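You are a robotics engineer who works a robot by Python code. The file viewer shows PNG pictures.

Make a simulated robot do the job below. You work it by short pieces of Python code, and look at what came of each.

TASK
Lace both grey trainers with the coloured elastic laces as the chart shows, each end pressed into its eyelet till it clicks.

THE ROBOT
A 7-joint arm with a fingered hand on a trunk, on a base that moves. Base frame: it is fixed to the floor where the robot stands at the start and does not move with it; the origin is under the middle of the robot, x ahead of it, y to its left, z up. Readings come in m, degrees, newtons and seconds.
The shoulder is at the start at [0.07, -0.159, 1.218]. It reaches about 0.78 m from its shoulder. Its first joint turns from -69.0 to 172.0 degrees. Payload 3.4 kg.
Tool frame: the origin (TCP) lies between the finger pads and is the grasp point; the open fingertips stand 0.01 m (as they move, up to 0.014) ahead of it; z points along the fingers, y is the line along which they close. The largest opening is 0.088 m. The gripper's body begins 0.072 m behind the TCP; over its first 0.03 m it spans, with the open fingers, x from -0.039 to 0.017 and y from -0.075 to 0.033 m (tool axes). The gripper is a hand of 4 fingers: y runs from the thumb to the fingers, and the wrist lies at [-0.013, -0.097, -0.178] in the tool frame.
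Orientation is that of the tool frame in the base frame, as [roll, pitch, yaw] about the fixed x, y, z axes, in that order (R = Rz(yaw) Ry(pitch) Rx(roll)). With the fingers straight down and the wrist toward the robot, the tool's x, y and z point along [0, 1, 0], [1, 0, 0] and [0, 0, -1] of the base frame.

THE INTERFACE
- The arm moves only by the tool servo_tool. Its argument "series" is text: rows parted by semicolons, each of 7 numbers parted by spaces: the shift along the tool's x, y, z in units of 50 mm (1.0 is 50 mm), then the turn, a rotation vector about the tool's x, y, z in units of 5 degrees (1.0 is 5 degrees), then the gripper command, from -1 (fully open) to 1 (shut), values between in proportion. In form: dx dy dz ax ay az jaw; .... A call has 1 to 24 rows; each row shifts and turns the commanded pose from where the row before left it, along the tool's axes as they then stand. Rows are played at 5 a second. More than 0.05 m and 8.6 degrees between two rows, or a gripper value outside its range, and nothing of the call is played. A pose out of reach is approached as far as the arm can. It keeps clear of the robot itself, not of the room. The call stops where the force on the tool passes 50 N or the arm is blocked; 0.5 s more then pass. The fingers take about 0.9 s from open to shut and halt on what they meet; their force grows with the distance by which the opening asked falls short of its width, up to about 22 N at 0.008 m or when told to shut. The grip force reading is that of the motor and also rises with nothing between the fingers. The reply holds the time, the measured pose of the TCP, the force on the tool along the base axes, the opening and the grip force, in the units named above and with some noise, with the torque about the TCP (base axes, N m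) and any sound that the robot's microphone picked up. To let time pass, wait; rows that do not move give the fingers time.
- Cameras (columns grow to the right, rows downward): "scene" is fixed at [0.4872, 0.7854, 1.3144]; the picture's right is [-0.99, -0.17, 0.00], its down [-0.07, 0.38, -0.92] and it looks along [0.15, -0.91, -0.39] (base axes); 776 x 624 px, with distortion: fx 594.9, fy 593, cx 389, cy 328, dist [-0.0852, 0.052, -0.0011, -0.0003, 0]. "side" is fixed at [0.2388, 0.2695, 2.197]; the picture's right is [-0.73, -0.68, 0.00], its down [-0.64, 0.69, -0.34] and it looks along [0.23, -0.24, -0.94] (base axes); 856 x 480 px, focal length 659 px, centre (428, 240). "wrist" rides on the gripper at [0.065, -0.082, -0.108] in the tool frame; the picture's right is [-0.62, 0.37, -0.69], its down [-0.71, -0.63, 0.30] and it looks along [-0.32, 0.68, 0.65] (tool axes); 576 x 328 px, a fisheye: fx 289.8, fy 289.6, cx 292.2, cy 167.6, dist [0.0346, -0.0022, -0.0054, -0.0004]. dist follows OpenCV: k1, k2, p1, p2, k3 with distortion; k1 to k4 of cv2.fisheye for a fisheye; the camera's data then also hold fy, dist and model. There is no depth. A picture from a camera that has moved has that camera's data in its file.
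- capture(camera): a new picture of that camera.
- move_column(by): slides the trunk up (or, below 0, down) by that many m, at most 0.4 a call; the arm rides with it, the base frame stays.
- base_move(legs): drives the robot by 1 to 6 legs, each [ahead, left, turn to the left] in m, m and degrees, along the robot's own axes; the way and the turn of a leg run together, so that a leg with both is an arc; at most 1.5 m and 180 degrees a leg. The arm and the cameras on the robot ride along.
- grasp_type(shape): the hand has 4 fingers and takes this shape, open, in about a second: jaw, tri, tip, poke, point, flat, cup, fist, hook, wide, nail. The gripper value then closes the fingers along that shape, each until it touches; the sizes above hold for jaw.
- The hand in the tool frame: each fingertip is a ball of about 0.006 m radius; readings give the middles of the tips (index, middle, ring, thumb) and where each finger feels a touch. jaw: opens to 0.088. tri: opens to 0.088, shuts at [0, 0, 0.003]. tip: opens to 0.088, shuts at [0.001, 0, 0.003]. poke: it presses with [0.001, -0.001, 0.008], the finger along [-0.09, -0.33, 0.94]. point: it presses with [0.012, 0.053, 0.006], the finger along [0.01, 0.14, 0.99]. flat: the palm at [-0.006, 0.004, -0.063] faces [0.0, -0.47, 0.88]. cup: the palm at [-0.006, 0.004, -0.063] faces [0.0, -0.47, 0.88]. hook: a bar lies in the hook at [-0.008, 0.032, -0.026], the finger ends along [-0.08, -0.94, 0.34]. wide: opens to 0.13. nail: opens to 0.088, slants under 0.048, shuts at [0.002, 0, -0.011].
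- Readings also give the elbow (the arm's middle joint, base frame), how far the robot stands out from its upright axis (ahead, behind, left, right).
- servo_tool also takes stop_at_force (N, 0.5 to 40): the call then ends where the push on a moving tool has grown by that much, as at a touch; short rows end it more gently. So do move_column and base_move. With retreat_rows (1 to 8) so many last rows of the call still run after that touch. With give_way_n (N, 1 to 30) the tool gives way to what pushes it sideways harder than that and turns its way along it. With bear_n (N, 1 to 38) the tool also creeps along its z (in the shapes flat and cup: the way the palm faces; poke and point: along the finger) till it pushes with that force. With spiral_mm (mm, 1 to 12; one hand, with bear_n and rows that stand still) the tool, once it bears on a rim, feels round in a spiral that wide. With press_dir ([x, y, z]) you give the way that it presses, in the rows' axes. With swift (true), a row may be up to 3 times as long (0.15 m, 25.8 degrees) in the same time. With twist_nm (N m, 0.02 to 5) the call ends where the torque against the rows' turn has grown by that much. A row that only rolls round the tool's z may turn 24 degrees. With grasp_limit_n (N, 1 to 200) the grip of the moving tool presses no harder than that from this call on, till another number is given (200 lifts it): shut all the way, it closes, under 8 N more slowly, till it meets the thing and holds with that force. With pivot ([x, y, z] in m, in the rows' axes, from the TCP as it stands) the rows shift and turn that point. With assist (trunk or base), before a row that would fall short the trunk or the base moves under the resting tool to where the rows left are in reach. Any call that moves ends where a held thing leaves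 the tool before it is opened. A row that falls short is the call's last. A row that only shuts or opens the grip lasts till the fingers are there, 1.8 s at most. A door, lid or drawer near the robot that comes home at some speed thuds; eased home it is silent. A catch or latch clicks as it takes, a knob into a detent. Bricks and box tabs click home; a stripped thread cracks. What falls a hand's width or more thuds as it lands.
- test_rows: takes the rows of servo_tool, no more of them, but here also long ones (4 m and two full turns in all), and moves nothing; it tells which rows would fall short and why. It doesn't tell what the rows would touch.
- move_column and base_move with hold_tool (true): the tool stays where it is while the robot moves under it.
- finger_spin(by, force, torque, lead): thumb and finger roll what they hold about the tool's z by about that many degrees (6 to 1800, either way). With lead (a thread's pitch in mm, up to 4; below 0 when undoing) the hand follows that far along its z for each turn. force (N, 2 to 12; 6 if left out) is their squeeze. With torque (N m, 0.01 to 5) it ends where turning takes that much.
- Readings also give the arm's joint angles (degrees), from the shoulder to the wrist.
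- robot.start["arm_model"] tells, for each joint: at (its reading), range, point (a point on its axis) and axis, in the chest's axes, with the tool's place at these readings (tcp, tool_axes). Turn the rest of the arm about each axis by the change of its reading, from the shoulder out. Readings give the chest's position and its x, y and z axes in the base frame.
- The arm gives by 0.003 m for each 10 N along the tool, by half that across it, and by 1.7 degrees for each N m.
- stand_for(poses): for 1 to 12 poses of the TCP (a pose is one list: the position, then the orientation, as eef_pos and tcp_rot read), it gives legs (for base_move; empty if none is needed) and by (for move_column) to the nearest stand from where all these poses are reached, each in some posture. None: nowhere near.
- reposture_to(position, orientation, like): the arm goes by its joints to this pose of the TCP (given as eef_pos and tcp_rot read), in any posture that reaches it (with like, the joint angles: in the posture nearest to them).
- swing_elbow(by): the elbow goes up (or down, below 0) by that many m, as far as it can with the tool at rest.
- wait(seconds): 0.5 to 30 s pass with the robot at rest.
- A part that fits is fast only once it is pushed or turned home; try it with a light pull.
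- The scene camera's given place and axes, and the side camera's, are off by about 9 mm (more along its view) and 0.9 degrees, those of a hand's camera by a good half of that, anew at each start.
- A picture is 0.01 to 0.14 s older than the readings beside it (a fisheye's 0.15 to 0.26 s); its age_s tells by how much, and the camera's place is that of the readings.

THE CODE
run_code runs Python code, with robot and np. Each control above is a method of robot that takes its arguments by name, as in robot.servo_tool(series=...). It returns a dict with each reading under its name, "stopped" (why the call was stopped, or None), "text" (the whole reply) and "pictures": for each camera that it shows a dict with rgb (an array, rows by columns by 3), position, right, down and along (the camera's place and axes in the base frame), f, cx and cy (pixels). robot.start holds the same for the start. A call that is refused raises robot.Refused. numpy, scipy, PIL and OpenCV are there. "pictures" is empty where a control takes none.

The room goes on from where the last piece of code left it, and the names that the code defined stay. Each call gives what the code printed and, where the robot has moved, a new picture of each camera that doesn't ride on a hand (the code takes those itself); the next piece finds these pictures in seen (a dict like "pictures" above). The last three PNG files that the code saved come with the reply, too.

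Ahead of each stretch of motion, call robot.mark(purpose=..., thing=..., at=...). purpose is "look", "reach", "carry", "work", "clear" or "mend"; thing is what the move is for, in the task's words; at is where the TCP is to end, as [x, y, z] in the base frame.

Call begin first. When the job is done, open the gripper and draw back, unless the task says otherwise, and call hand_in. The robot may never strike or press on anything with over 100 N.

Request:
begin()

```text
The code runs in /workdir/runs/start0.
clock: 0.0
eef_pos: [0.4301, -0.4179, 1.2671]
tcp_rot: [-180.0, 0.0, 90.0]
wrist_force: [-0.7, -1.1, -0.4]
wrist_torque: [-0.01, -0.03, 0.04]
finger_gap: 0.0873
finger_force: 0.0
shape: jaw
fingertips: [[0.0049, 0.0493, 0.0022], [-0.0095, 0.0504, 0.0026], [-0.0236, 0.0503, 0.0003], [-0.0001, -0.0495, 0.0009]]
joint angles: [146.5, -6.8, -73.3, 91.3, -109.6, 76.1, 100.7]
elbow: [0.2341, -0.1499, 1.449]
trunk travel left (down, up): [-0.84, 0.0]
robot x, y, heading: [-0.0024, -0.0015, -0.1]
stands out: [0.494, 0.225, 0.221, 0.472]
chest position: [0.0011, -0.0012, 1.2172]
chest axes: [[1.0, 0.0, -0.0004], [0.0, 1.0, 0.0012], [0.0004, -0.0012, 1.0]]
at 0 s; pictures: scene, side
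```

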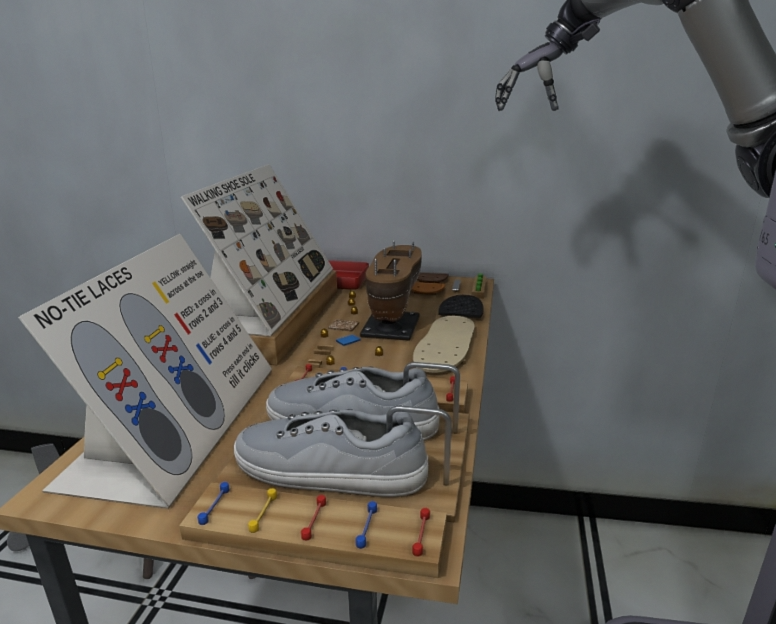

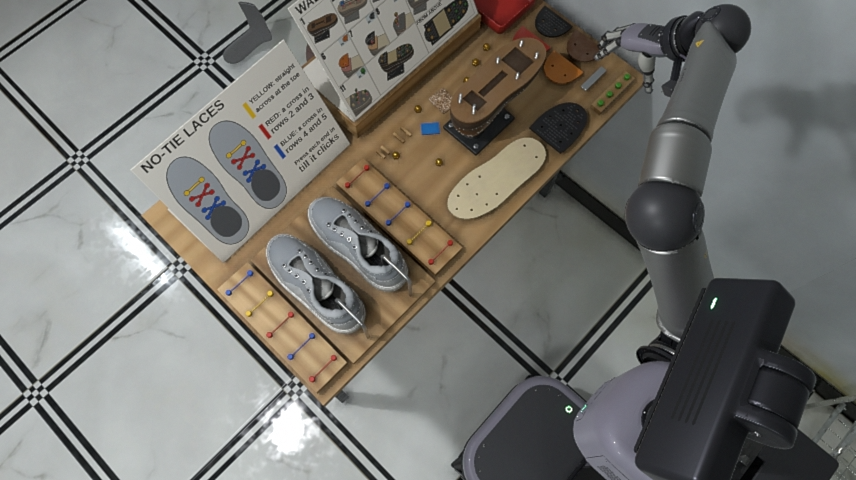

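```python
import cv2, json, os
from PIL import Image
print(robot.start.keys())
for k,v in robot.start.items():
    if k!='pictures' and k!='text': print(k, v)
for c,p in robot.start['pictures'].items():
    print(c, {k:(v if k!='rgb' else v.shape) for k,v in p.items()})
def crop(img, x0,y0,x1,y1,s,name):
    im=img[y0:y1,x0:x1]
    im=cv2.resize(im,None,fx=s,fy=s,interpolation=cv2.INTER_CUBIC)
    Image.fromarray(im).save(name)
S0=robot.start['pictures']
crop(S0['scene']['rgb'],10,220,290,510,4,'a.png')
crop(S0['scene']['rgb'],170,340,490,590,4,'b.png')
crop(S0['side']['rgb'],200,140,480,410,4,'c.png')
print(os.getcwd())
```

```text
dict_keys(['stopped', 'text', 'clock', 'eef_pos', 'tcp_rot', 'wrist_force', 'wrist_torque', 'finger_gap', 'finger_force', 'shape', 'fingertips', 'joint angles', 'elbow', 'trunk travel left (down, up)', 'robot x, y, heading', 'stands out', 'chest position', 'chest axes', 'pictures', 'arm_model'])
stopped None
clock 0.0
eef_pos [0.4301, -0.4179, 1.2671]
tcp_rot [-180.0, 0.0, 90.0]
wrist_force [-0.7, -1.1, -0.4]
wrist_torque [-0.01, -0.03, 0.04]
finger_gap 0.0873
finger_force 0.0
shape jaw
fingertips [[0.0049, 0.0493, 0.0022], [-0.0095, 0.0504, 0.0026], [-0.0236, 0.0503, 0.0003], [-0.0001, -0.0495, 0.0009]]
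joint angles [146.5, -6.8, -73.3, 91.3, -109.6, 76.1, 100.7]
elbow [0.2341, -0.1499, 1.449]
trunk travel left (down, up) [-0.84, 0.0]
robot x, y, heading [-0.0024, -0.0015, -0.1]
stands out [0.494, 0.225, 0.221, 0.472]
chest position [0.0011, -0.0012, 1.2172]
chest axes [[1.0, 0.0, -0.0004], [0.0, 1.0, 0.0012], [0.0004, -0.0012, 1.0]]
arm_model {'at': [146.52, -6.84, -73.34, 91.33, -109.64, 76.12, 100.71], 'range': [[-66.0, 170.0], [-23.0, 147.0], [-147.0, 147.0], [2.0, 144.0], [-164.0, 164.0], [-115.0, 115.0], [-172.0, 172.0]], 'point': [[0.0695, -0.0906, 0.0004], [0.0695, -0.1573, 0.0005], [0.1154, -0.1472, 0.07], [0.2312, -0.1509, 0.2304], [0.2741, -0.2373, 0.2465], [0.3316, -0.4268, 0.2304], [0.3647, -0.4269, 0.1865]], 'axis': [[0.0, -1.0, 0.0012], [0.8343, -0.0007, -0.5512], [0.5473, 0.1202, 0.8283], [0.7805, 0.2839, -0.557], [0.2893, -0.9538, -0.0808], [0.7843, 0.1878, 0.5913], [0.6022, -0.0013, -0.7983]], 'slides': [False, False, False, False, False, False, False], 'tcp': [0.4286, -0.4145, 0.0526], 'tool_axes': [[-0.0008, 1.0, -0.0022], [1.0, 0.0008, 0.0005], [0.0005, -0.0022, -1.0]]}
scene {'position': array([0.4872, 0.7854, 1.3144]), 'right': array([-0.9858, -0.1679,  0.    ]), 'down': array([-0.0654,  0.3841, -0.921 ]), 'along': array([ 0.1546, -0.9079, -0.3896]), 'f': 594.9, 'cx': 389.0, 'cy': 328.0, 'fy': 593.0, 'dist': array([-0.0852,  0.052 , -0.0011, -0.0003,  0.    ]), 'model': 'radial', 'age_s': 0.033, 'rgb': (624, 776, 3)}
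wrist {'position': array([ 0.3477, -0.3529,  1.3777]), 'right': array([ 0.3685, -0.6214,  0.6915]), 'down': array([-0.6304, -0.7136, -0.3055]), 'along': array([ 0.6833, -0.3233, -0.6546]), 'f': 289.8, 'cx': 292.2, 'cy': 167.6, 'fy': 289.6, 'dist': array([ 0.0346, -0.0022, -0.0054, -0.0004]), 'model': 'fisheye', 'age_s': 0.207, 'rgb': (328, 576, 3)}
side {'position': array([0.2388, 0.2695, 2.197 ]), 'right': array([-0.7297, -0.6838,  0.    ]), 'down': array([-0.6443,  0.6875, -0.335 ]), 'along': array([ 0.2291, -0.2445, -0.9422]), 'f': 659.4, 'cx': 428.0, 'cy': 240.0, 'age_s': 0.041, 'rgb': (480, 856, 3)}
/workdir/runs/start0
at 0 s; pictures: a.png, b.png, c.png
```

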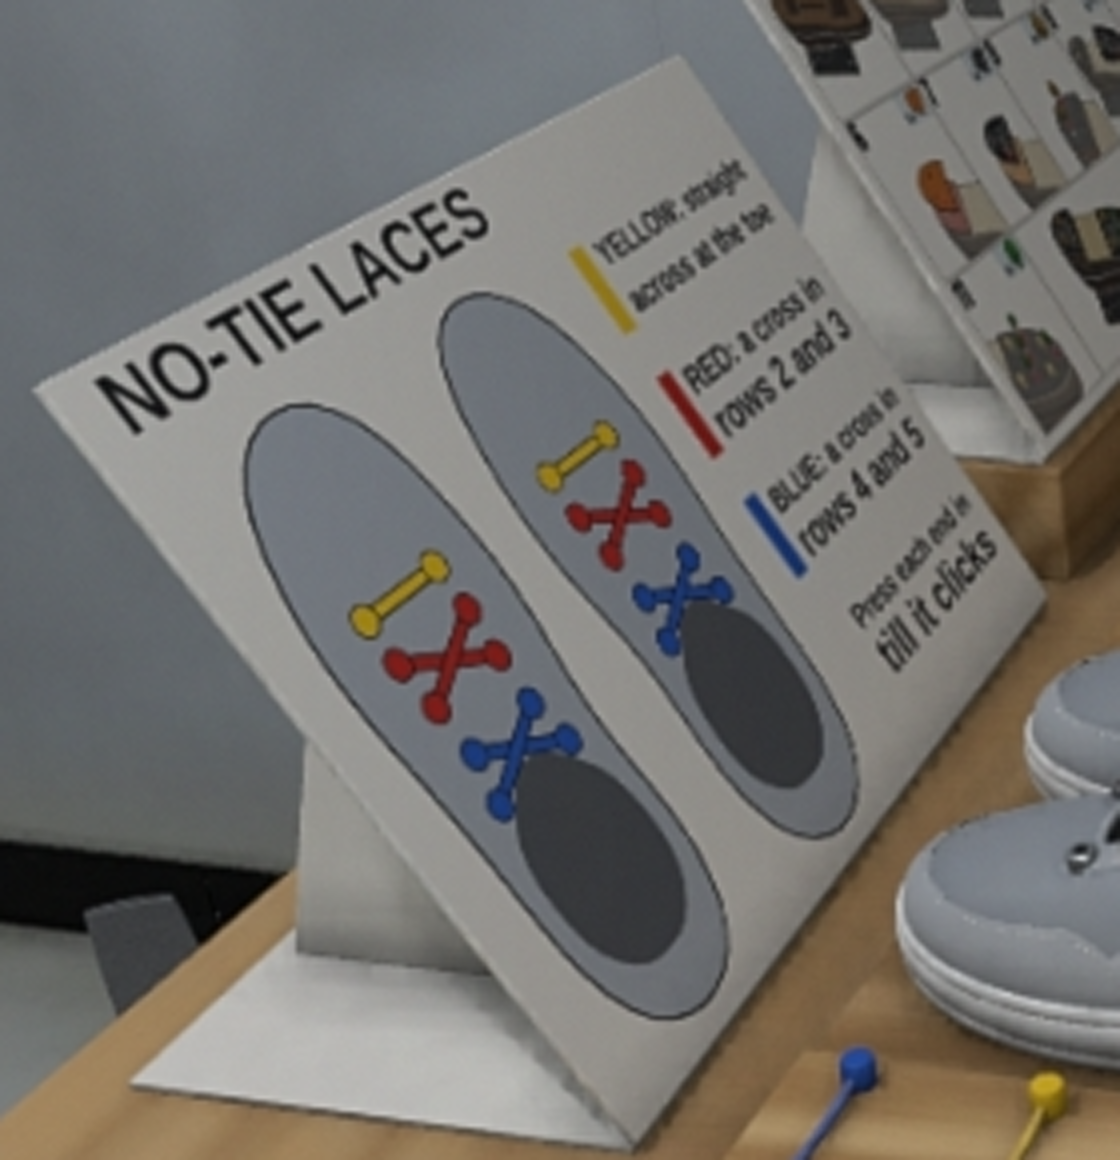

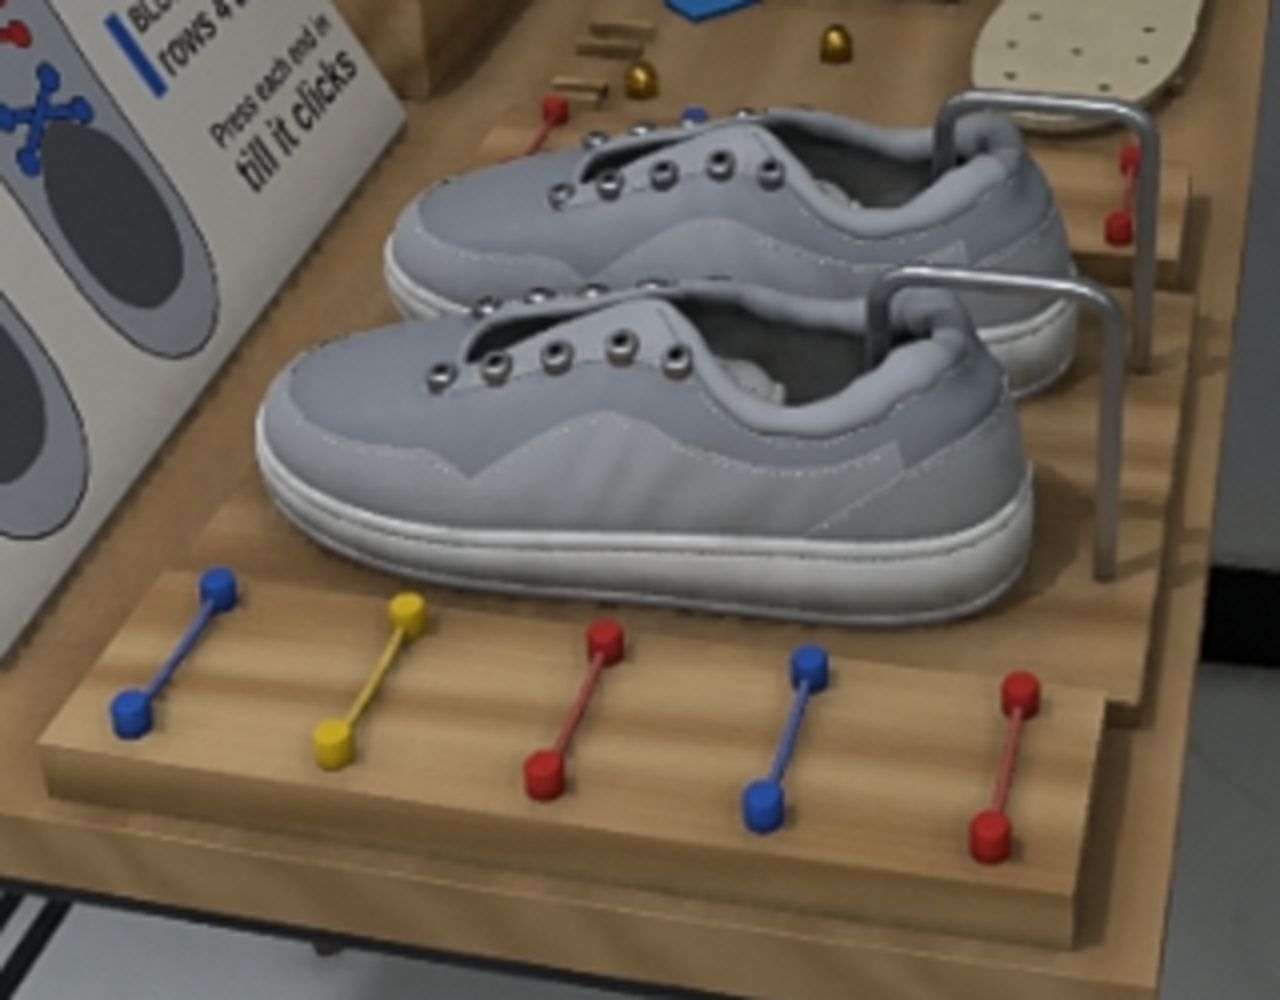

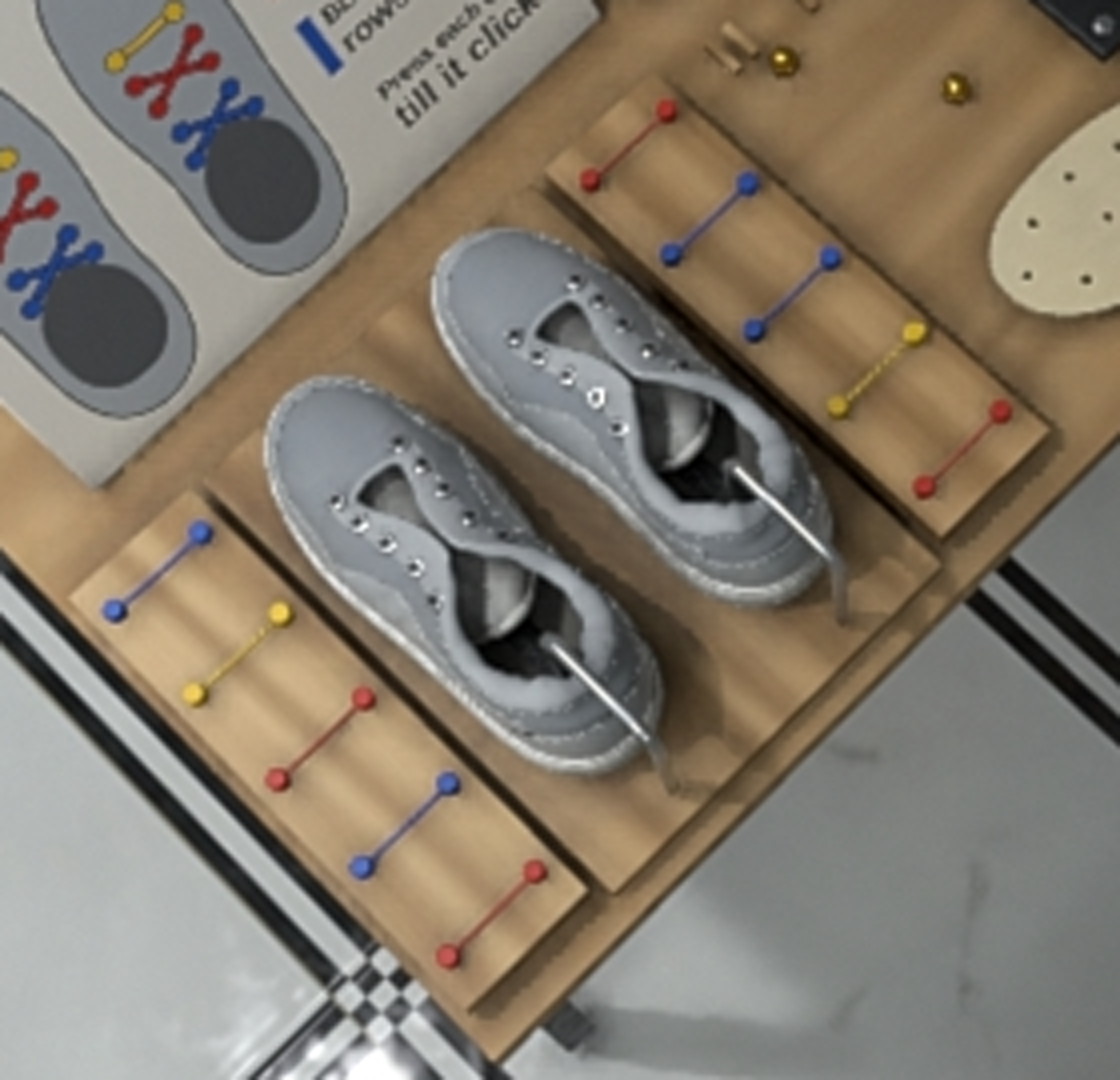

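```python
def cap(c,n=1):
    ims=[];p=None
    for i in range(n):
        r=robot.capture(camera=c)
        p=r['pictures'][c]
        ims.append(p['rgb'].astype(np.float32))
    p=dict(p); p['avg']=np.mean(ims,0); p['rgb']=np.clip(p['avg'],0,255).astype(np.uint8)
    return p
r=robot.capture(camera='wrist'); print(r['text'])
SC=cap('scene',8); SD=cap('side',8); W0=cap('wrist',4)
Image.fromarray(cv2.resize(W0['rgb'],None,fx=2,fy=2,interpolation=cv2.INTER_CUBIC)).save('a.png')
crop(SC['rgb'],255,355,405,455,8,'b.png')
crop(SD['rgb'],260,185,400,315,8,'c.png')
```

```text
taken
at 0 s; pictures: a.png, b.png, c.png
```

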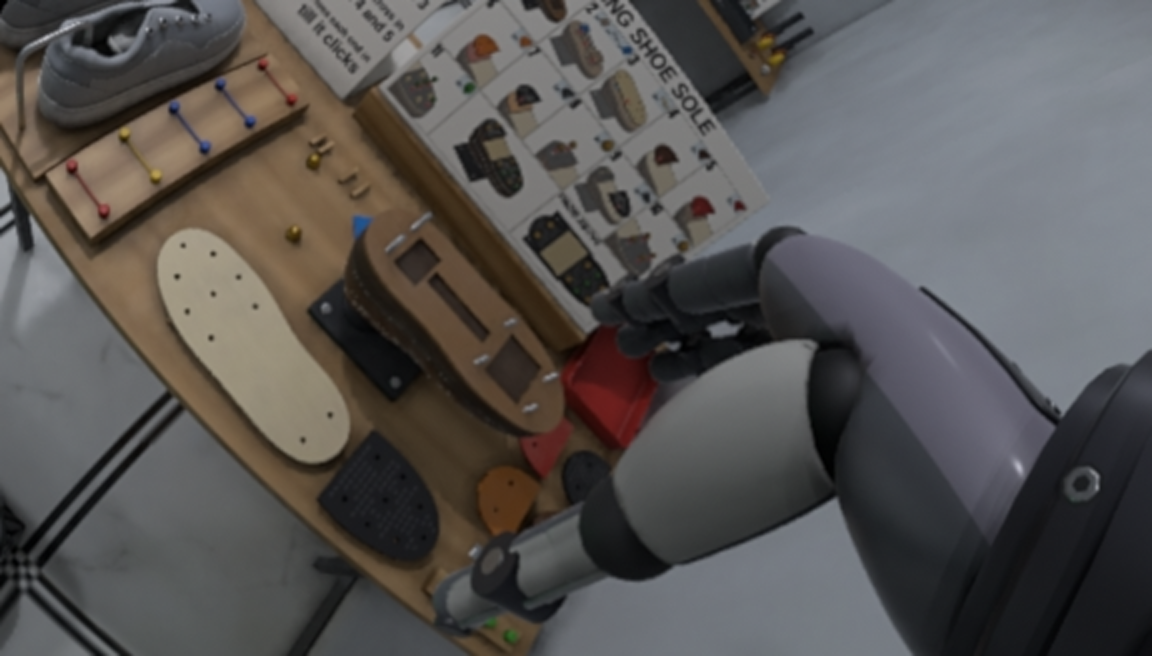

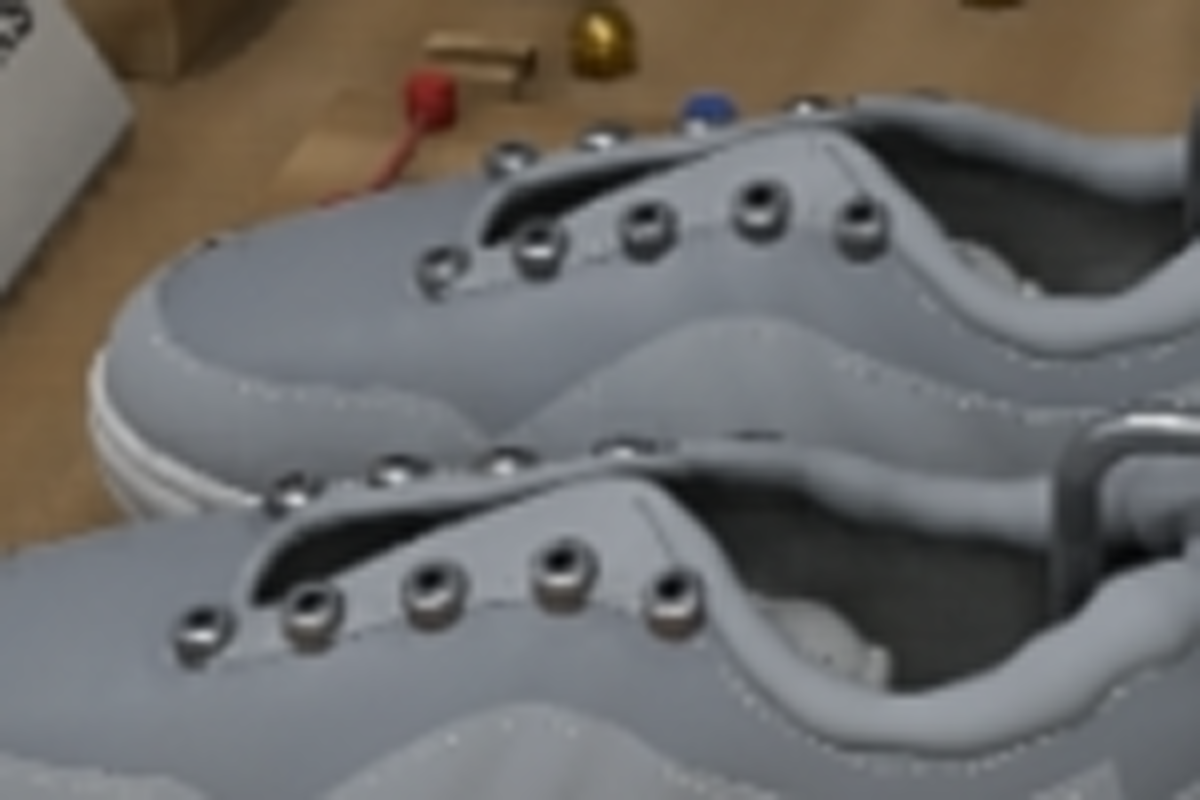

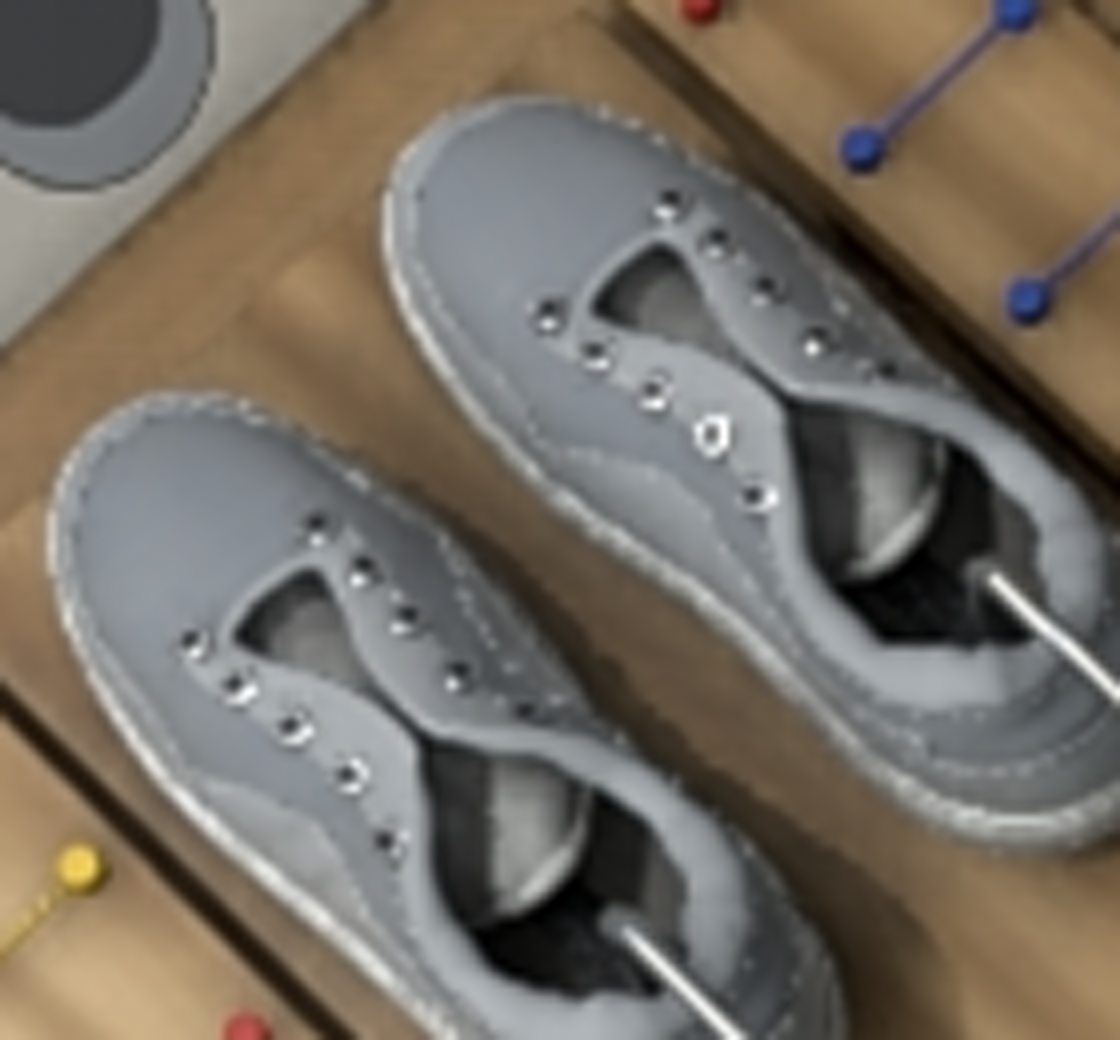

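```python
from scipy.spatial.transform import Rotation as Rot
from scipy.optimize import least_squares
from scipy import ndimage as ndi
np.set_printoptions(precision=4,suppress=True,linewidth=160)
def camR(p):
    R=np.array([p['right'],p['down'],p['along']],float)
    u,s,vt=np.linalg.svd(R); return u@vt   # rows: cam axes in base
def proj_c(p,Xc):
    Xc=np.atleast_2d(Xc)
    f=p['f'];fy=p.get('fy',f)
    m=p.get('model',None)
    if m=='fisheye':
        r=np.hypot(Xc[:,0],Xc[:,1]); th=np.arctan2(r,Xc[:,2]); k=p['dist']
        td=th*(1+k[0]*th**2+k[1]*th**4+k[2]*th**6+k[3]*th**8)
        s=td/np.maximum(r,1e-12); x=Xc[:,0]*s;y=Xc[:,1]*s
    else:
        x=Xc[:,0]/Xc[:,2];y=Xc[:,1]/Xc[:,2]
        if m=='radial':
            k1,k2,p1,p2,k3=p['dist'];r2=x*x+y*y;d=1+k1*r2+k2*r2**2+k3*r2**3
            x,y=x*d+2*p1*x*y+p2*(r2+2*x*x),y*d+p1*(r2+2*y*y)+2*p2*x*y
    return np.stack([f*x+p['cx'],fy*y+p['cy']],1)
def proj(p,X):
    X=np.atleast_2d(X)
    return proj_c(p,(X-np.array(p['position']))@camR(p).T)
def ray_c(p,uv):
    uv=np.array(uv,float).reshape(-1,1,2)
    K=np.array([[p['f'],0,p['cx']],[0,p.get('fy',p['f']),p['cy']],[0,0,1]])
    m=p.get('model',None)
    if m=='fisheye': n=cv2.fisheye.undistortPoints(uv,K,np.array(p['dist'],float))
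    elif m=='radial': n=cv2.undistortPoints(uv,K,np.array(p['dist'],float))
    else: n=cv2.undistortPoints(uv,K,np.zeros(5))
    n=n.reshape(-1,2); d=np.c_[n,np.ones(len(n))]
    return d/np.linalg.norm(d,axis=1)[:,None]
def ray(p,uv): return ray_c(p,uv)@camR(p)
def tri(obs):
    A=np.zeros((3,3));b=np.zeros(3)
    for p,uv in obs:
        d=ray(p,uv)[0];M=np.eye(3)-np.outer(d,d);A+=M;b+=M@np.array(p['position'])
    X=np.linalg.solve(A,b)
    return X,[ (proj(p,X)[0]-np.array(uv)).round(1) for p,uv in obs]
def onz(p,uv,z):
    d=ray(p,uv)[0];o=np.array(p['position']);return o+d*(z-o[2])/d[2]
def cmask(img,col):
    im=img.astype(np.float32);R,G,B=im[...,0],im[...,1],im[...,2]
    s=R+G+B+1
    if col=='r': return (R/s>0.56)&(G/s<0.25)&(R>40)
    if col=='b': return (B/s>0.46)&(B>40)
    if col=='y': return (B/s<0.165)&(G/s>0.36)&(R>60)
def knob(p,uv,col,rad,s=6):
    x0,y0=int(uv[0]-2.5*rad),int(uv[1]-2.5*rad);n=int(5*rad)+1
    im=cv2.resize(p['avg'][max(y0,0):y0+n,max(x0,0):x0+n],None,fx=s,fy=s,interpolation=cv2.INTER_CUBIC)
    m=cmask(im,col).astype(np.uint8)
    k=int(rad*s*1.1)|1
    m=cv2.morphologyEx(m,cv2.MORPH_OPEN,cv2.getStructuringElement(cv2.MORPH_ELLIPSE,(k,k)))
    ys,xs=np.nonzero(m)
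    if len(xs)==0: return None
    return np.array([max(x0,0)+(xs.mean()+.5)/s-.5,max(y0,0)+(ys.mean()+.5)/s-.5]), np.sqrt(len(xs)/np.pi)/s
# names: L board (left, +y) / R board; index 0 = far (toe end), o = +y end, i = -y end
colsL='byrbr'; colsR='rbbyr'
sdL=[((115,609),(201,533)),((195,692),(280,612)),((278,778),(363,697)),((361,866),(448,783)),((448,956),(534,871))]
sdR=[((591,180),(667,111)),((671,254),(748,184)),((754,329),(829,257)),((838,405),(913,332)),((924,485),(1001,411))]
scL=[((131,715),(218,590)),((333,745),(407,615)),((544,775),(605,642)),((763,806),(809,668)),((990,838),(1020,694))]
wR=[((263,65),(291,99)),((220,85),(250,121)),((174,107),(205,147)),((124,134),(156,176)),((72,166),(103,210))]
OBS={}
for i in range(5):
    for j in range(2):
        a=knob(SD,(200+sdL[i][j][0]/4-.4,140+sdL[i][j][1]/4-.4),colsL[i],3); b=knob(SC,(170+scL[i][j][0]/4-.4,340+scL[i][j][1]/4-.4),colsL[i],5)
        OBS[f'L{i}{j}']={'sd':a[0],'sc':b[0]}
        print('L',i,j,a,b,tri([(SD,a[0]),(SC,b[0])]))
for i in range(5):
    for j in range(2):
        a=knob(SD,(200+sdR[i][j][0]/4-.4,140+sdR[i][j][1]/4-.4),colsR[i],3); b=knob(W0,(wR[i][j][0]/2-.25,wR[i][j][1]/2-.25),colsR[i],2.5)
        OBS[f'R{i}{j}']={'sd':a[0]}
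        if b is not None:
            OBS[f'R{i}{j}']['w0']=b[0]
            print('R',i,j,a,b,tri([(SD,a[0]),(W0,b[0])]))
```

```text
L 0 0 (array([228.4113, 292.5136]), np.float64(1.6635887777760472)) (array([202.4637, 517.9822]), np.float64(5.154612842402777)) (array([0.7912, 0.2931, 0.8492]), [array([0.8, 0.5]), array([-1.7, -0.5])])
L 0 1 (array([249.6685, 273.0246]), np.float64(2.0962931134726577)) (array([224.21  , 486.8559]), np.float64(4.509596983171675)) (array([0.7907, 0.2338, 0.8486]), [array([0.9, 0.6]), array([-1.7, -0.5])])
Traceback (most recent call last):
  File "code3", line 69, in <module>
    OBS[f'L{i}{j}']={'sd':a[0],'sc':b[0]}
                          ~^^^
TypeError: 'NoneType' object is not subscriptable
at 0 s; pictures: none, as the robot has not moved
```

```python
def cscore(im,col):
    im=im.astype(np.float32);R,G,B=im[...,0],im[...,1],im[...,2]
    s=R+G+B+20
    if col=='r': return (R-G)/s
    if col=='b': return (B-R)/s
    if col=='y': return (0.3*R+0.7*G-B)/s
def knob(p,uv,col,rad,s=6):
    x0,y0=max(int(uv[0]-2.5*rad),0),max(int(uv[1]-2.5*rad),0);n=int(5*rad)+2
    im=cv2.resize(p['avg'][y0:y0+n,x0:x0+n],None,fx=s,fy=s,interpolation=cv2.INTER_CUBIC)
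    sc=cscore(im,col)
    bg=np.median(sc);pk=np.percentile(sc,95)
    m=(sc>(bg+pk)/2).astype(np.uint8)
    m=ndi.binary_fill_holes(m).astype(np.uint8)
    k=int(rad*s*1.2)|1
    m=cv2.morphologyEx(m,cv2.MORPH_OPEN,cv2.getStructuringElement(cv2.MORPH_ELLIPSE,(k,k)))
    ys,xs=np.nonzero(m)
    if len(xs)==0: return None
    return np.array([x0+(xs.mean()+.5)/s-.5,y0+(ys.mean()+.5)/s-.5]), round(np.sqrt(len(xs)/np.pi)/s,2)
OBS={}
for i in range(5):
    for j in range(2):
        a=knob(SD,(200+sdL[i][j][0]/4-.4,140+sdL[i][j][1]/4-.4),colsL[i],3); b=knob(SC,(170+scL[i][j][0]/4-.4,340+scL[i][j][1]/4-.4),colsL[i],5)
        OBS[f'L{i}{j}']={'sd':a[0],'sc':b[0]}
        print('L',i,j,a,b,tri([(SD,a[0]),(SC,b[0])]))
for i in range(5):
    for j in range(2):
        a=knob(SD,(200+sdR[i][j][0]/4-.4,140+sdR[i][j][1]/4-.4),colsR[i],3); b=knob(W0,(wR[i][j][0]/2-.25,wR[i][j][1]/2-.25),colsR[i],2.5)
        OBS[f'R{i}{j}']={'sd':a[0]}
        if b is not None:
            OBS[f'R{i}{j}']['w0']=b[0]
            print('R',i,j,a,b,tri([(SD,a[0]),(W0,b[0])]))
# eyelets
eSD={'A':[[(192,640),(236,685),(291,725),(346,773),(386,838)],[(316,526),(361,571),(404,615),(457,673),(526,710)]],
     'B':[[(548,314),(596,351),(653,389),(711,431),(756,493)],[(670,203),(716,240),(765,290),(816,340),(884,368)]]}
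eSC={'A':[[(203,620),(311,603),(433,580),(563,560),(674,588)],[(295,488),(398,466),(506,459),(623,447),(755,437)]],
     'B':[[(443,259),(541,237),(648,217),(762,198),(862,214)],[(511,154),(604,134),(709,122),(808,107),(925,97)]]}
for s in 'AB':
    for side in range(2):
        for k in range(5):
            a=np.array(eSD[s][side][k])/8+[260,185]-.44; b=np.array(eSC[s][side][k])/8+[255,355]-.44
            OBS[f'{s}{k+1}{"lr"[side]}']={'sd':a,'sc':b}
            print(s,k+1,'lr'[side],tri([(SD,a),(SC,b)]))
```

```text
L 0 0 (array([228.0993, 292.0501]), np.float64(2.9)) (array([202.3951, 517.8789]), np.float64(5.46)) (array([0.792 , 0.2928, 0.8491]), [array([1. , 0.6]), array([-2.1, -0.6])])
L 0 1 (array([249.3906, 272.9269]), np.float64(3.11)) (array([224.0539, 486.9633]), np.float64(5.07)) (array([0.791 , 0.234 , 0.8487]), [array([0.9, 0.6]), array([-1.9, -0.6])])
L 1 0 (array([248.4789, 313.1132]), np.float64(3.38)) (array([253.1339, 525.7822]), np.float64(5.75)) (array([0.7281, 0.294 , 0.8485]), [array([0.5, 0.3]), array([-1. , -0.3])])
L 1 1 (array([269.692 , 293.2464]), np.float64(3.56)) (array([271.8648, 492.7482]), np.float64(5.58)) (array([0.7271, 0.2349, 0.8493]), [array([0.5, 0.4]), array([-1.1, -0.3])])
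L 2 0 (array([269.073 , 334.4786]), np.float64(3.02)) (array([305.7942, 533.4393]), np.float64(5.71)) (array([0.6646, 0.2952, 0.8482]), [array([0., 0.]), array([-0., -0.])])
L 2 1 (array([290.4564, 314.2638]), np.float64(2.98)) (array([320.9841, 499.3753]), np.float64(4.82)) (array([0.6635, 0.2359, 0.8487]), [array([0., 0.]), array([-0., -0.])])
L 3 0 (array([290.0816, 356.2342]), np.float64(3.07)) (array([360.438 , 540.9747]), np.float64(5.82)) (array([0.6012, 0.2961, 0.8479]), [array([-0.4, -0.4]), array([0.9, 0.3])])
L 3 1 (array([311.4049, 335.463 ]), np.float64(2.92)) (array([371.9144, 506.6839]), np.float64(5.3)) (array([0.6004, 0.2367, 0.8471]), [array([-0.2, -0.3]), array([0.6, 0.2])])
L 4 0 (array([311.7645, 378.6337]), np.float64(3.22)) (array([417.1865, 548.9067]), np.float64(6.02)) (array([0.5374, 0.2968, 0.8467]), [array([-0.7, -0.8]), array([1.9, 0.7])])
L 4 1 (array([333.1606, 357.5692]), np.float64(2.94)) (array([424.7395, 512.4776]), np.float64(4.8)) (array([0.5362, 0.2376, 0.8475]), [array([-0.7, -0.8]), array([1.7, 0.6])])
R 0 0 (array([347.2199, 184.6467]), np.float64(2.79)) (array([130.9367,  31.7913]), np.float64(2.57)) (array([ 0.8057, -0.0628,  0.8223]), [array([-0.9, -2.9]), array([-2.7,  0.7])])
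R 0 1 (array([366.2216, 167.3358]), np.float64(2.86)) (array([145.213 ,  49.4488]), np.float64(2.64)) (array([ 0.805 , -0.1237,  0.8214]), [array([-0.7, -2.8]), array([-2.7,  0.6])])
R 1 0 (array([367.3786, 202.8454]), np.float64(2.89)) (array([109.8314,  41.4794]), np.float64(2.68)) (array([ 0.74  , -0.0617,  0.8219]), [array([-1. , -2.6]), array([-2.5,  0.8])])
R 1 1 (array([386.346 , 185.5319]), np.float64(3.01)) (array([124.5163,  60.0944]), np.float64(2.71)) (array([ 0.739 , -0.1222,  0.8207]), [array([-0.9, -2.6]), array([-2.6,  0.8])])
R 2 0 (array([388.035, 221.884]), np.float64(2.93)) (array([86.7646, 53.166 ]), np.float64(2.79)) (array([ 0.674 , -0.0603,  0.8203]), [array([-1.1, -2.4]), array([-2.4,  1. ])])
R 2 1 (array([406.9506, 203.975 ]), np.float64(2.97)) (array([101.9498,  72.8034]), np.float64(2.83)) (array([ 0.673 , -0.121 ,  0.8195]), [array([-1. , -2.3]), array([-2.4,  0.9])])
R 3 0 (array([409.378 , 241.4311]), np.float64(3.21)) (array([61.8069, 67.3302]), np.float64(2.94)) (array([ 0.6072, -0.0593,  0.818 ]), [array([-1.2, -2.1]), array([-2.2,  1.1])])
R 3 1 (array([428.4188, 222.9204]), np.float64(3.54)) (array([77.1977, 87.8625]), np.float64(3.33)) (array([ 0.6058, -0.1201,  0.8189]), [array([-1. , -1.9]), array([-2.1,  1. ])])
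R 4 0 (array([430.75 , 261.216]), np.float64(2.84)) (array([35.5208, 83.0304]), np.float64(3.0)) (array([ 0.5408, -0.0577,  0.8172]), [array([-1.2, -1.8]), array([-2. ,  1.2])])
R 4 1 (array([449.6683, 242.5501]), np.float64(2.86)) (array([ 51.428 , 105.0733]), np.float64(3.23)) (array([ 0.54  , -0.1185,  0.8163]), [array([-1.2, -1.7]), array([-2. ,  1.2])])
A 1 l (array([0.7336, 0.1754, 0.8985]), [array([0.6, 0.4]), array([-1.1, -0.4])])
A 2 l (array([0.7145, 0.1763, 0.9043]), [array([0.5, 0.4]), array([-0.9, -0.3])])
A 3 l (array([0.6947, 0.1744, 0.9096]), [array([0.4, 0.3]), array([-0.8, -0.3])])
A 4 l (array([0.6734, 0.174 , 0.9154]), [array([0.4, 0.3]), array([-0.8, -0.3])])
A 5 l (array([0.654 , 0.1788, 0.9152]), [array([0.3, 0.2]), array([-0.5, -0.2])])
A 1 r (array([0.7329, 0.1321, 0.8973]), [array([0.7, 0.6]), array([-1.4, -0.4])])
A 2 r (array([0.7135, 0.1334, 0.9042]), [array([0.5, 0.4]), array([-0.9, -0.3])])
A 3 r (array([0.6949, 0.1344, 0.9083]), [array([0.7, 0.5]), array([-1.2, -0.4])])
A 4 r (array([0.6731, 0.1365, 0.9136]), [array([0.2, 0.2]), array([-0.4, -0.1])])
A 5 r (array([0.6525, 0.1314, 0.9148]), [array([0.3, 0.3]), array([-0.7, -0.2])])
B 1 l (array([0.7316, 0.0499, 0.897 ]), [array([0.7, 0.6]), array([-1.2, -0.4])])
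B 2 l (array([0.7128, 0.0495, 0.9031]), [array([0.7, 0.5]), array([-1.2, -0.4])])
B 3 l (array([0.6928, 0.0476, 0.908 ]), [array([0.6, 0.5]), array([-1. , -0.3])])
B 4 l (array([0.6718, 0.0464, 0.9131]), [array([0.6, 0.5]), array([-1. , -0.3])])
B 5 l (array([0.6518, 0.0504, 0.9135]), [array([0.3, 0.3]), array([-0.5, -0.2])])
B 1 r (array([0.7312, 0.0056, 0.8961]), [array([0.6, 0.5]), array([-1.1, -0.4])])
B 2 r (array([0.7125, 0.0059, 0.9022]), [array([0.6, 0.5]), array([-1.1, -0.4])])
B 3 r (array([0.6912, 0.0082, 0.9077]), [array([0.6, 0.5]), array([-1. , -0.3])])
B 4 r (array([0.6706, 0.0101, 0.9132]), [array([0.2, 0.2]), array([-0.4, -0.1])])
B 5 r (array([0.6507, 0.0038, 0.9143]), [array([0.7, 0.6]), array([-1.2, -0.4])])
at 0 s; pictures: none, as the robot has not moved
```

```python
import time
def sc4(u,v): return np.array([170+u/4-.4,340+v/4-.4])
def sd4(u,v): return np.array([200+u/4-.4,140+v/4-.4])
print('table corner',tri([(SC,(459,587)),(SD,sd4(495,1060))]))
print('Lboard corner top near-left',tri([(SC,sc4(1075,893)),(SD,sd4(468,1008))]))
print('Lboard corner top far-left',tri([(SC,sc4(40,743)),(SD,sd4(70,598))]))
print('hookA foot',tri([(SC,sc4(1105,578)),(SD,sd4(675,790))]))
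print('hookA top front',tri([(SC,sc4(885,275)),(SD,sd4(552,645))]))
print('hookA top back',tri([(SC,sc4(1110,292)),(SD,sd4(645,738))]))
print('hookB top front',tri([(SC,sc4(950,98)),(SD,sd4(735,468))]))
print('chart bottom left',tri([(SC,(10+632/4,220+1148/4)),(SD,sd4(98,487))]))
print('chart bottom right',tri([(SC,(10+1046/4,220+600/4)),(SD,(353,145))]))
print('chart top left',tri([(SC,(19,317)),(SD,(132,168))]))
print('chart top right',tri([(SC,(180,234)),(SD,(285,39))]))
AM=robot.start['arm_model']
q0=np.array(AM['at']);PT=np.array(AM['point']);AX=np.array(AM['axis']);AX/=np.linalg.norm(AX,axis=1)[:,None];RG=np.array(AM['range'])
T0p=np.array(AM['tcp']);T0R=np.array(AM['tool_axes']).T
def fk(q,pts=False):
    R=np.eye(3);t=np.zeros(3);P=[]
    for i in range(7):
        P.append(R@PT[i]+t)
        Ri=Rot.from_rotvec(AX[i]*np.radians(q[i]-q0[i])).as_matrix()
        t=t+R@(PT[i]-Ri@PT[i]);R=R@Ri
    return (R@T0p+t,R@T0R,P) if pts else (R@T0p+t,R@T0R)
def rpy(r): return Rot.from_euler('xyz',r,degrees=True).as_matrix()
def ik(p,R,qi,w=0.0003):
    def f(q):
        a,b=fk(q)
        return np.r_[(a-p),0.2*Rot.from_matrix(b@R.T).as_rotvec(),w*np.radians(q-qi)]
    s=least_squares(f,np.clip(qi,RG[:,0]+3.1,RG[:,1]-3.1),bounds=(RG[:,0]+3,RG[:,1]-3))
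    return s.x,np.linalg.norm(s.fun[:6])
poses=[[0.79,0.295,0.85,180,0,90],[0.54,0.295,0.85,180,0,90],[0.79,-0.12,0.85,180,0,90],[0.54,-0.12,0.85,180,0,90],[0.73,0.175,0.91,180,0,135],[0.73,0.175,0.91,180,0,45],[0.65,0.0,0.92,180,0,45],[0.65,0,0.92,180,0,135],[0.79,0.29,1.0,180,0,90]]
print(robot.stand_for(poses=poses)['text'])
```

```text
table corner (array([0.489 , 0.3169, 0.8191]), [array([2.7, 1. ]), array([-0.8, -1.2])])
Lboard corner top near-left (array([0.513 , 0.3079, 0.8411]), [array([2.2, 0.8]), array([-0.8, -1. ])])
Lboard corner top far-left (array([0.8157, 0.3044, 0.8442]), [array([-2.3, -0.6]), array([1.1, 0.7])])
hookA foot (array([0.5173, 0.157 , 0.8292]), [array([1.7, 0.6]), array([-0.7, -0.9])])
hookA top front (array([0.5902, 0.1563, 0.9358]), [array([1.4, 0.5]), array([-0.7, -0.7])])
hookA top back (array([0.522 , 0.1581, 0.938 ]), [array([0.3, 0.1]), array([-0.1, -0.2])])
hookB top front (array([0.5884, 0.0294, 0.9352]), [array([0.9, 0.3]), array([-0.5, -0.5])])
chart bottom left (array([0.8618, 0.2533, 0.8219]), [array([-2.2, -0.6]), array([1.1, 0.7])])
chart bottom right (array([ 0.8644, -0.1408,  0.8168]), [array([0.2, 0.1]), array([-0.1, -0.1])])
chart top left (array([1.0131, 0.2511, 1.0696]), [array([-5.4, -1.7]), array([3.2, 1.1])])
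chart top right (array([ 1.0171, -0.1418,  1.0693]), [array([-2.6, -1. ]), array([2.1, 1.2])])
legs: [[0.225, 0.225, 0.0], [0.0, 0.0, 15.0]]
by: 0.0
at 0 s; pictures: scene, side
```

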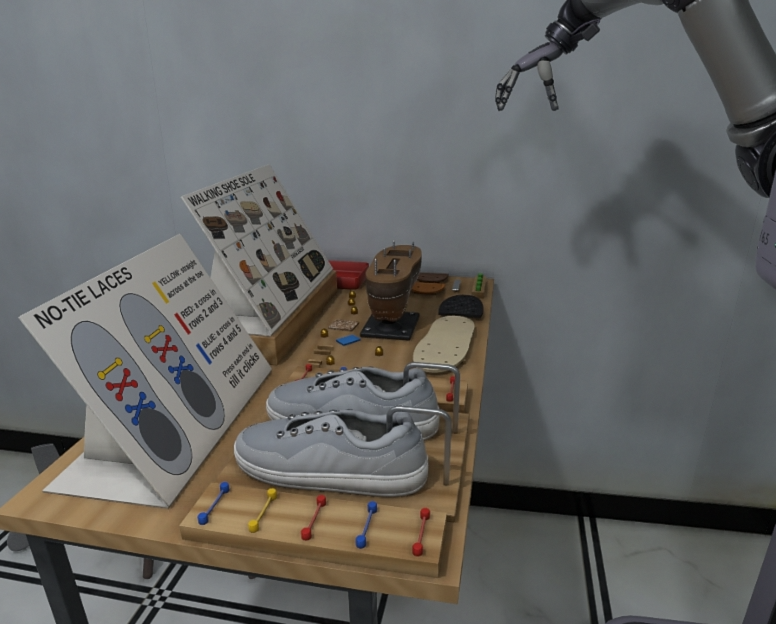

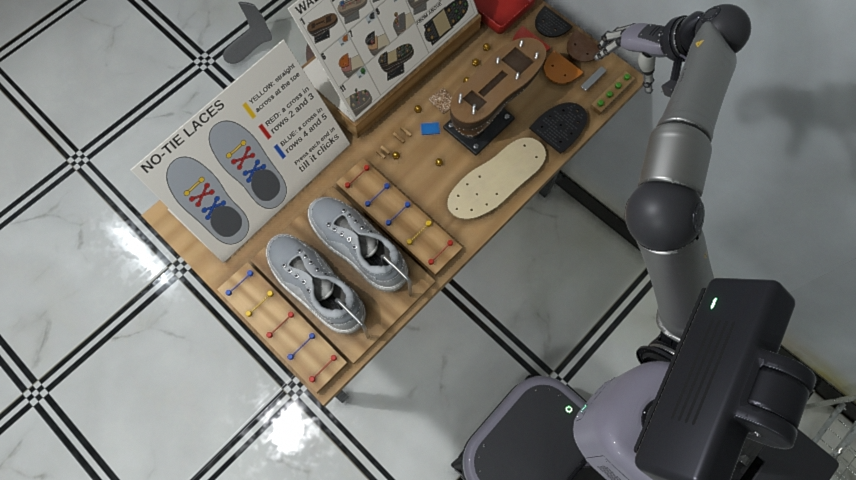

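```python
def Rz(a): return Rot.from_euler('z',a,degrees=True).as_matrix()
def evalstand(bx,by,h,cz,P,verbose=False):
    out=[]
    for p in P:
        pc=Rz(-h)@(np.array(p[:3])-[bx,by,cz]);Rc=Rz(-h)@rpy(p[3:])
        best=None
        for qi in ([60,20,-30,80,-60,30,60],[100,20,-70,80,-100,60,100],[40,40,-10,70,-100,0,0]):
            q,e=ik(pc,Rc,np.array(qi,float))
            m=np.min(np.minimum(q-RG[:,0],RG[:,1]-q))
            if best is None or (e<0.002,m)>(best[1]<0.002,best[2]): best=(q,e,m)
        out.append(best)
        if verbose: print(p,best[0].round(0),round(best[1],4),round(best[2]))
    return out
P=[[0.79,0.295,0.85,180,0,90],[0.54,0.295,0.85,180,0,90],[0.79,-0.12,0.85,180,0,90],[0.54,-0.12,0.85,180,0,90],
   [0.73,0.175,0.91,180,0,150],[0.73,0.175,0.91,180,0,45],[0.73,0.175,0.91,180,0,90],[0.65,0.0,0.92,180,0,45],[0.65,0,0.92,180,0,150],[0.73,0.175,0.91,180,0,180],[0.73,0.0,0.91,180,0,180],[0.73,0.175,0.91,180,0,20],[0.73,0.0,0.91,180,0,20]]
for st in [(0.2,0.25,0,1.217),(0.2,0.22,15,1.217),(0.2,0.3,0,1.217),(0.2,0.15,30,1.217)]:
    print(st);evalstand(*st,P,True)
```

```text
(0.2, 0.25, 0, 1.217)
[0.79, 0.295, 0.85, 180, 0, 90] [ 89.   6.  52.  70.  55.  45. -87.] 0.0 29
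[0.54, 0.295, 0.85, 180, 0, 90] [ 91.   9.  48. 124.  33.  80. -45.] 0.0 20
[0.79, -0.12, 0.85, 180, 0, 90] [102.  25. -10.  64. -97.  19.  78.] 0.0 48
[0.54, -0.12, 0.85, 180, 0, 90] [122.  35. -32. 118. -52.  47.   9.] 0.0 26
[0.73, 0.175, 0.91, 180, 0, 150] [ 119.    5.    4.   91. -110.   29.   53.] 0.0 28
[0.73, 0.175, 0.91, 180, 0, 45] [108.  13.  41.  95.  72.  67. -47.] 0.0 36
[0.73, 0.175, 0.91, 180, 0, 90] [126. -20.  -2. 105.  -5.  17.  25.] 0.0 3
[0.65, 0.0, 0.92, 180, 0, 45] [ 132.    7.   -3.  122. -130.  -32.  165.] 0.0 7
[0.65, 0, 0.92, 180, 0, 150] [ 127.   20.  -19.  101. -113.   45.   35.] 0.0 43
[0.73, 0.175, 0.91, 180, 0, 180] [ 112.   -2.   -5.   74. -124.   55.   49.] 0.0 21
[0.73, 0.0, 0.91, 180, 0, 180] [ 105.   13.  -20.   59. -126.   73.   41.] 0.0 36
[0.73, 0.175, 0.91, 180, 0, 20] [ 97.  14.  56.  83.  76.  87. -38.] 0.0 28
[0.73, 0.0, 0.91, 180, 0, 20] [ 97.  43.  56.  93.  61.  81. -52.] 0.0 34
(0.2, 0.22, 15, 1.217)
[0.79, 0.295, 0.85, 180, 0, 90] [100.  13.  34.  81.  58.  40. -68.] 0.0 36
[0.54, 0.295, 0.85, 180, 0, 90] [ 91.  17.  46. 127.  35.  85. -37.] 0.0 17
[0.79, -0.12, 0.85, 180, 0, 90] [115.  59.   3.  78. -73.   2.  27.] 0.0 55
[0.54, -0.12, 0.85, 180, 0, 90] [116.  38. -45. 124. -49.  64.  15.] 0.0 20
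[0.73, 0.175, 0.91, 180, 0, 150] [ 125.   23.   -1.  102. -103.   22.   41.] 0.0 42
[0.73, 0.175, 0.91, 180, 0, 45] [116.  22.  29. 104.  74.  64. -38.] 0.0 40
[0.73, 0.175, 0.91, 180, 0, 90] [ 127.   17.    9.  114. -145.  -31.  144.] 0.0 19
[0.65, 0.0, 0.92, 180, 0, 45] [123. -17. -29. 130.  -2.  22.  65.] 0.0 6
[0.65, 0, 0.92, 180, 0, 150] [ 132.   26.  -35.  111. -102.   49.   24.] 0.0 33
[0.73, 0.175, 0.91, 180, 0, 180] [ 118.   11.  -11.   87. -120.   50.   42.] 0.0 34
[0.73, 0.0, 0.91, 180, 0, 180] [ 113.   24.  -29.   75. -122.   69.   33.] 0.0 42
[0.73, 0.175, 0.91, 180, 0, 20] [ 88.  36.  69.  93.  66.  98. -34.] 0.0 17
[0.73, 0.0, 0.91, 180, 0, 20] [107.  60.  44. 104.  61.  82. -45.] 0.0 33
(0.2, 0.3, 0, 1.217)
[0.79, 0.295, 0.85, 180, 0, 90] [ 107.  -19.    4.   76. -120.  -11.  136.] 0.0 4
[0.54, 0.295, 0.85, 180, 0, 90] [ 99.  10.  37. 130.  29.  74. -36.] 0.0 14
[0.79, -0.12, 0.85, 180, 0, 90] [  95.   26.  -17.   52. -101.   29.   90.] 0.0 49
[0.54, -0.12, 0.85, 180, 0, 90] [123.  40. -36. 110. -63.  44.  18.] 0.0 34
[0.73, 0.175, 0.91, 180, 0, 150] [ 119.    9.   -2.   90. -112.   34.   52.] 0.0 32
[0.73, 0.175, 0.91, 180, 0, 45] [ 98.  31.  55.  99.  57.  76. -56.] 0.0 39
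[0.73, 0.175, 0.91, 180, 0, 90] [125. -15.  -7. 107. -20.  20.  34.] 0.0 8
[0.65, 0.0, 0.92, 180, 0, 45] [123. -16. -26. 120.  -9.  19.  59.] 0.0 7
[0.65, 0, 0.92, 180, 0, 150] [ 124.   22.  -25.   94. -115.   53.   35.] 0.0 45
[0.73, 0.175, 0.91, 180, 0, 180] [ 112.    2.   -9.   73. -125.   59.   46.] 0.0 25
[0.73, 0.0, 0.91, 180, 0, 180] [ 100.   18.  -23.   48. -126.   80.   42.] 0.0 35
[0.73, 0.175, 0.91, 180, 0, 20] [ 85.  28.  72.  88.  59.  96. -45.] 0.0 19
[0.73, 0.0, 0.91, 180, 0, 20] [118.  -7. -17.  92. -52. -21. 118.] 0.0 16
(0.2, 0.15, 30, 1.217)
[0.79, 0.295, 0.85, 180, 0, 90] [ 99.  25.  36.  83.  57.  46. -64.] 0.0 48
[0.54, 0.295, 0.85, 180, 0, 90] [ 89.  22.  50. 124.  41.  88. -33.] 0.0 20
[0.79, -0.12, 0.85, 180, 0, 90] [121.  46. -32.  91. -53.  26.  36.] 0.0 49
[0.54, -0.12, 0.85, 180, 0, 90] [107.  43. -46. 133. -41.  78.  16.] 0.0 11
[0.73, 0.175, 0.91, 180, 0, 150] [132.  48.   3. 109. -84.   3.  14.] 0.0 35
[0.73, 0.175, 0.91, 180, 0, 45] [102.  47.  50. 107.  63.  86. -39.] 0.0 29
[0.73, 0.175, 0.91, 180, 0, 90] [ 130.   19.    1.  119. -143.  -34.  152.] 0.0 20
[0.65, 0.0, 0.92, 180, 0, 45] [121. -15. -32. 137.   1.  22.  72.] 0.0 7
[0.65, 0, 0.92, 180, 0, 150] [133.  26. -46. 122. -88.  55.  15.] 0.0 22
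[0.73, 0.175, 0.91, 180, 0, 180] [ 124.   20.  -16.   96. -114.   44.   38.] 0.0 43
[0.73, 0.0, 0.91, 180, 0, 180] [ 119.   29.  -39.   89. -114.   66.   26.] 0.0 49
[0.73, 0.175, 0.91, 180, 0, 20] [121. -13.  -9.  96. -34. -41. 134.] 0.0 10
[0.73, 0.0, 0.91, 180, 0, 20] [121.  -2. -28. 111. -48. -17. 133.] 0.0 21
at 0 s; pictures: none, as the robot has not moved
```

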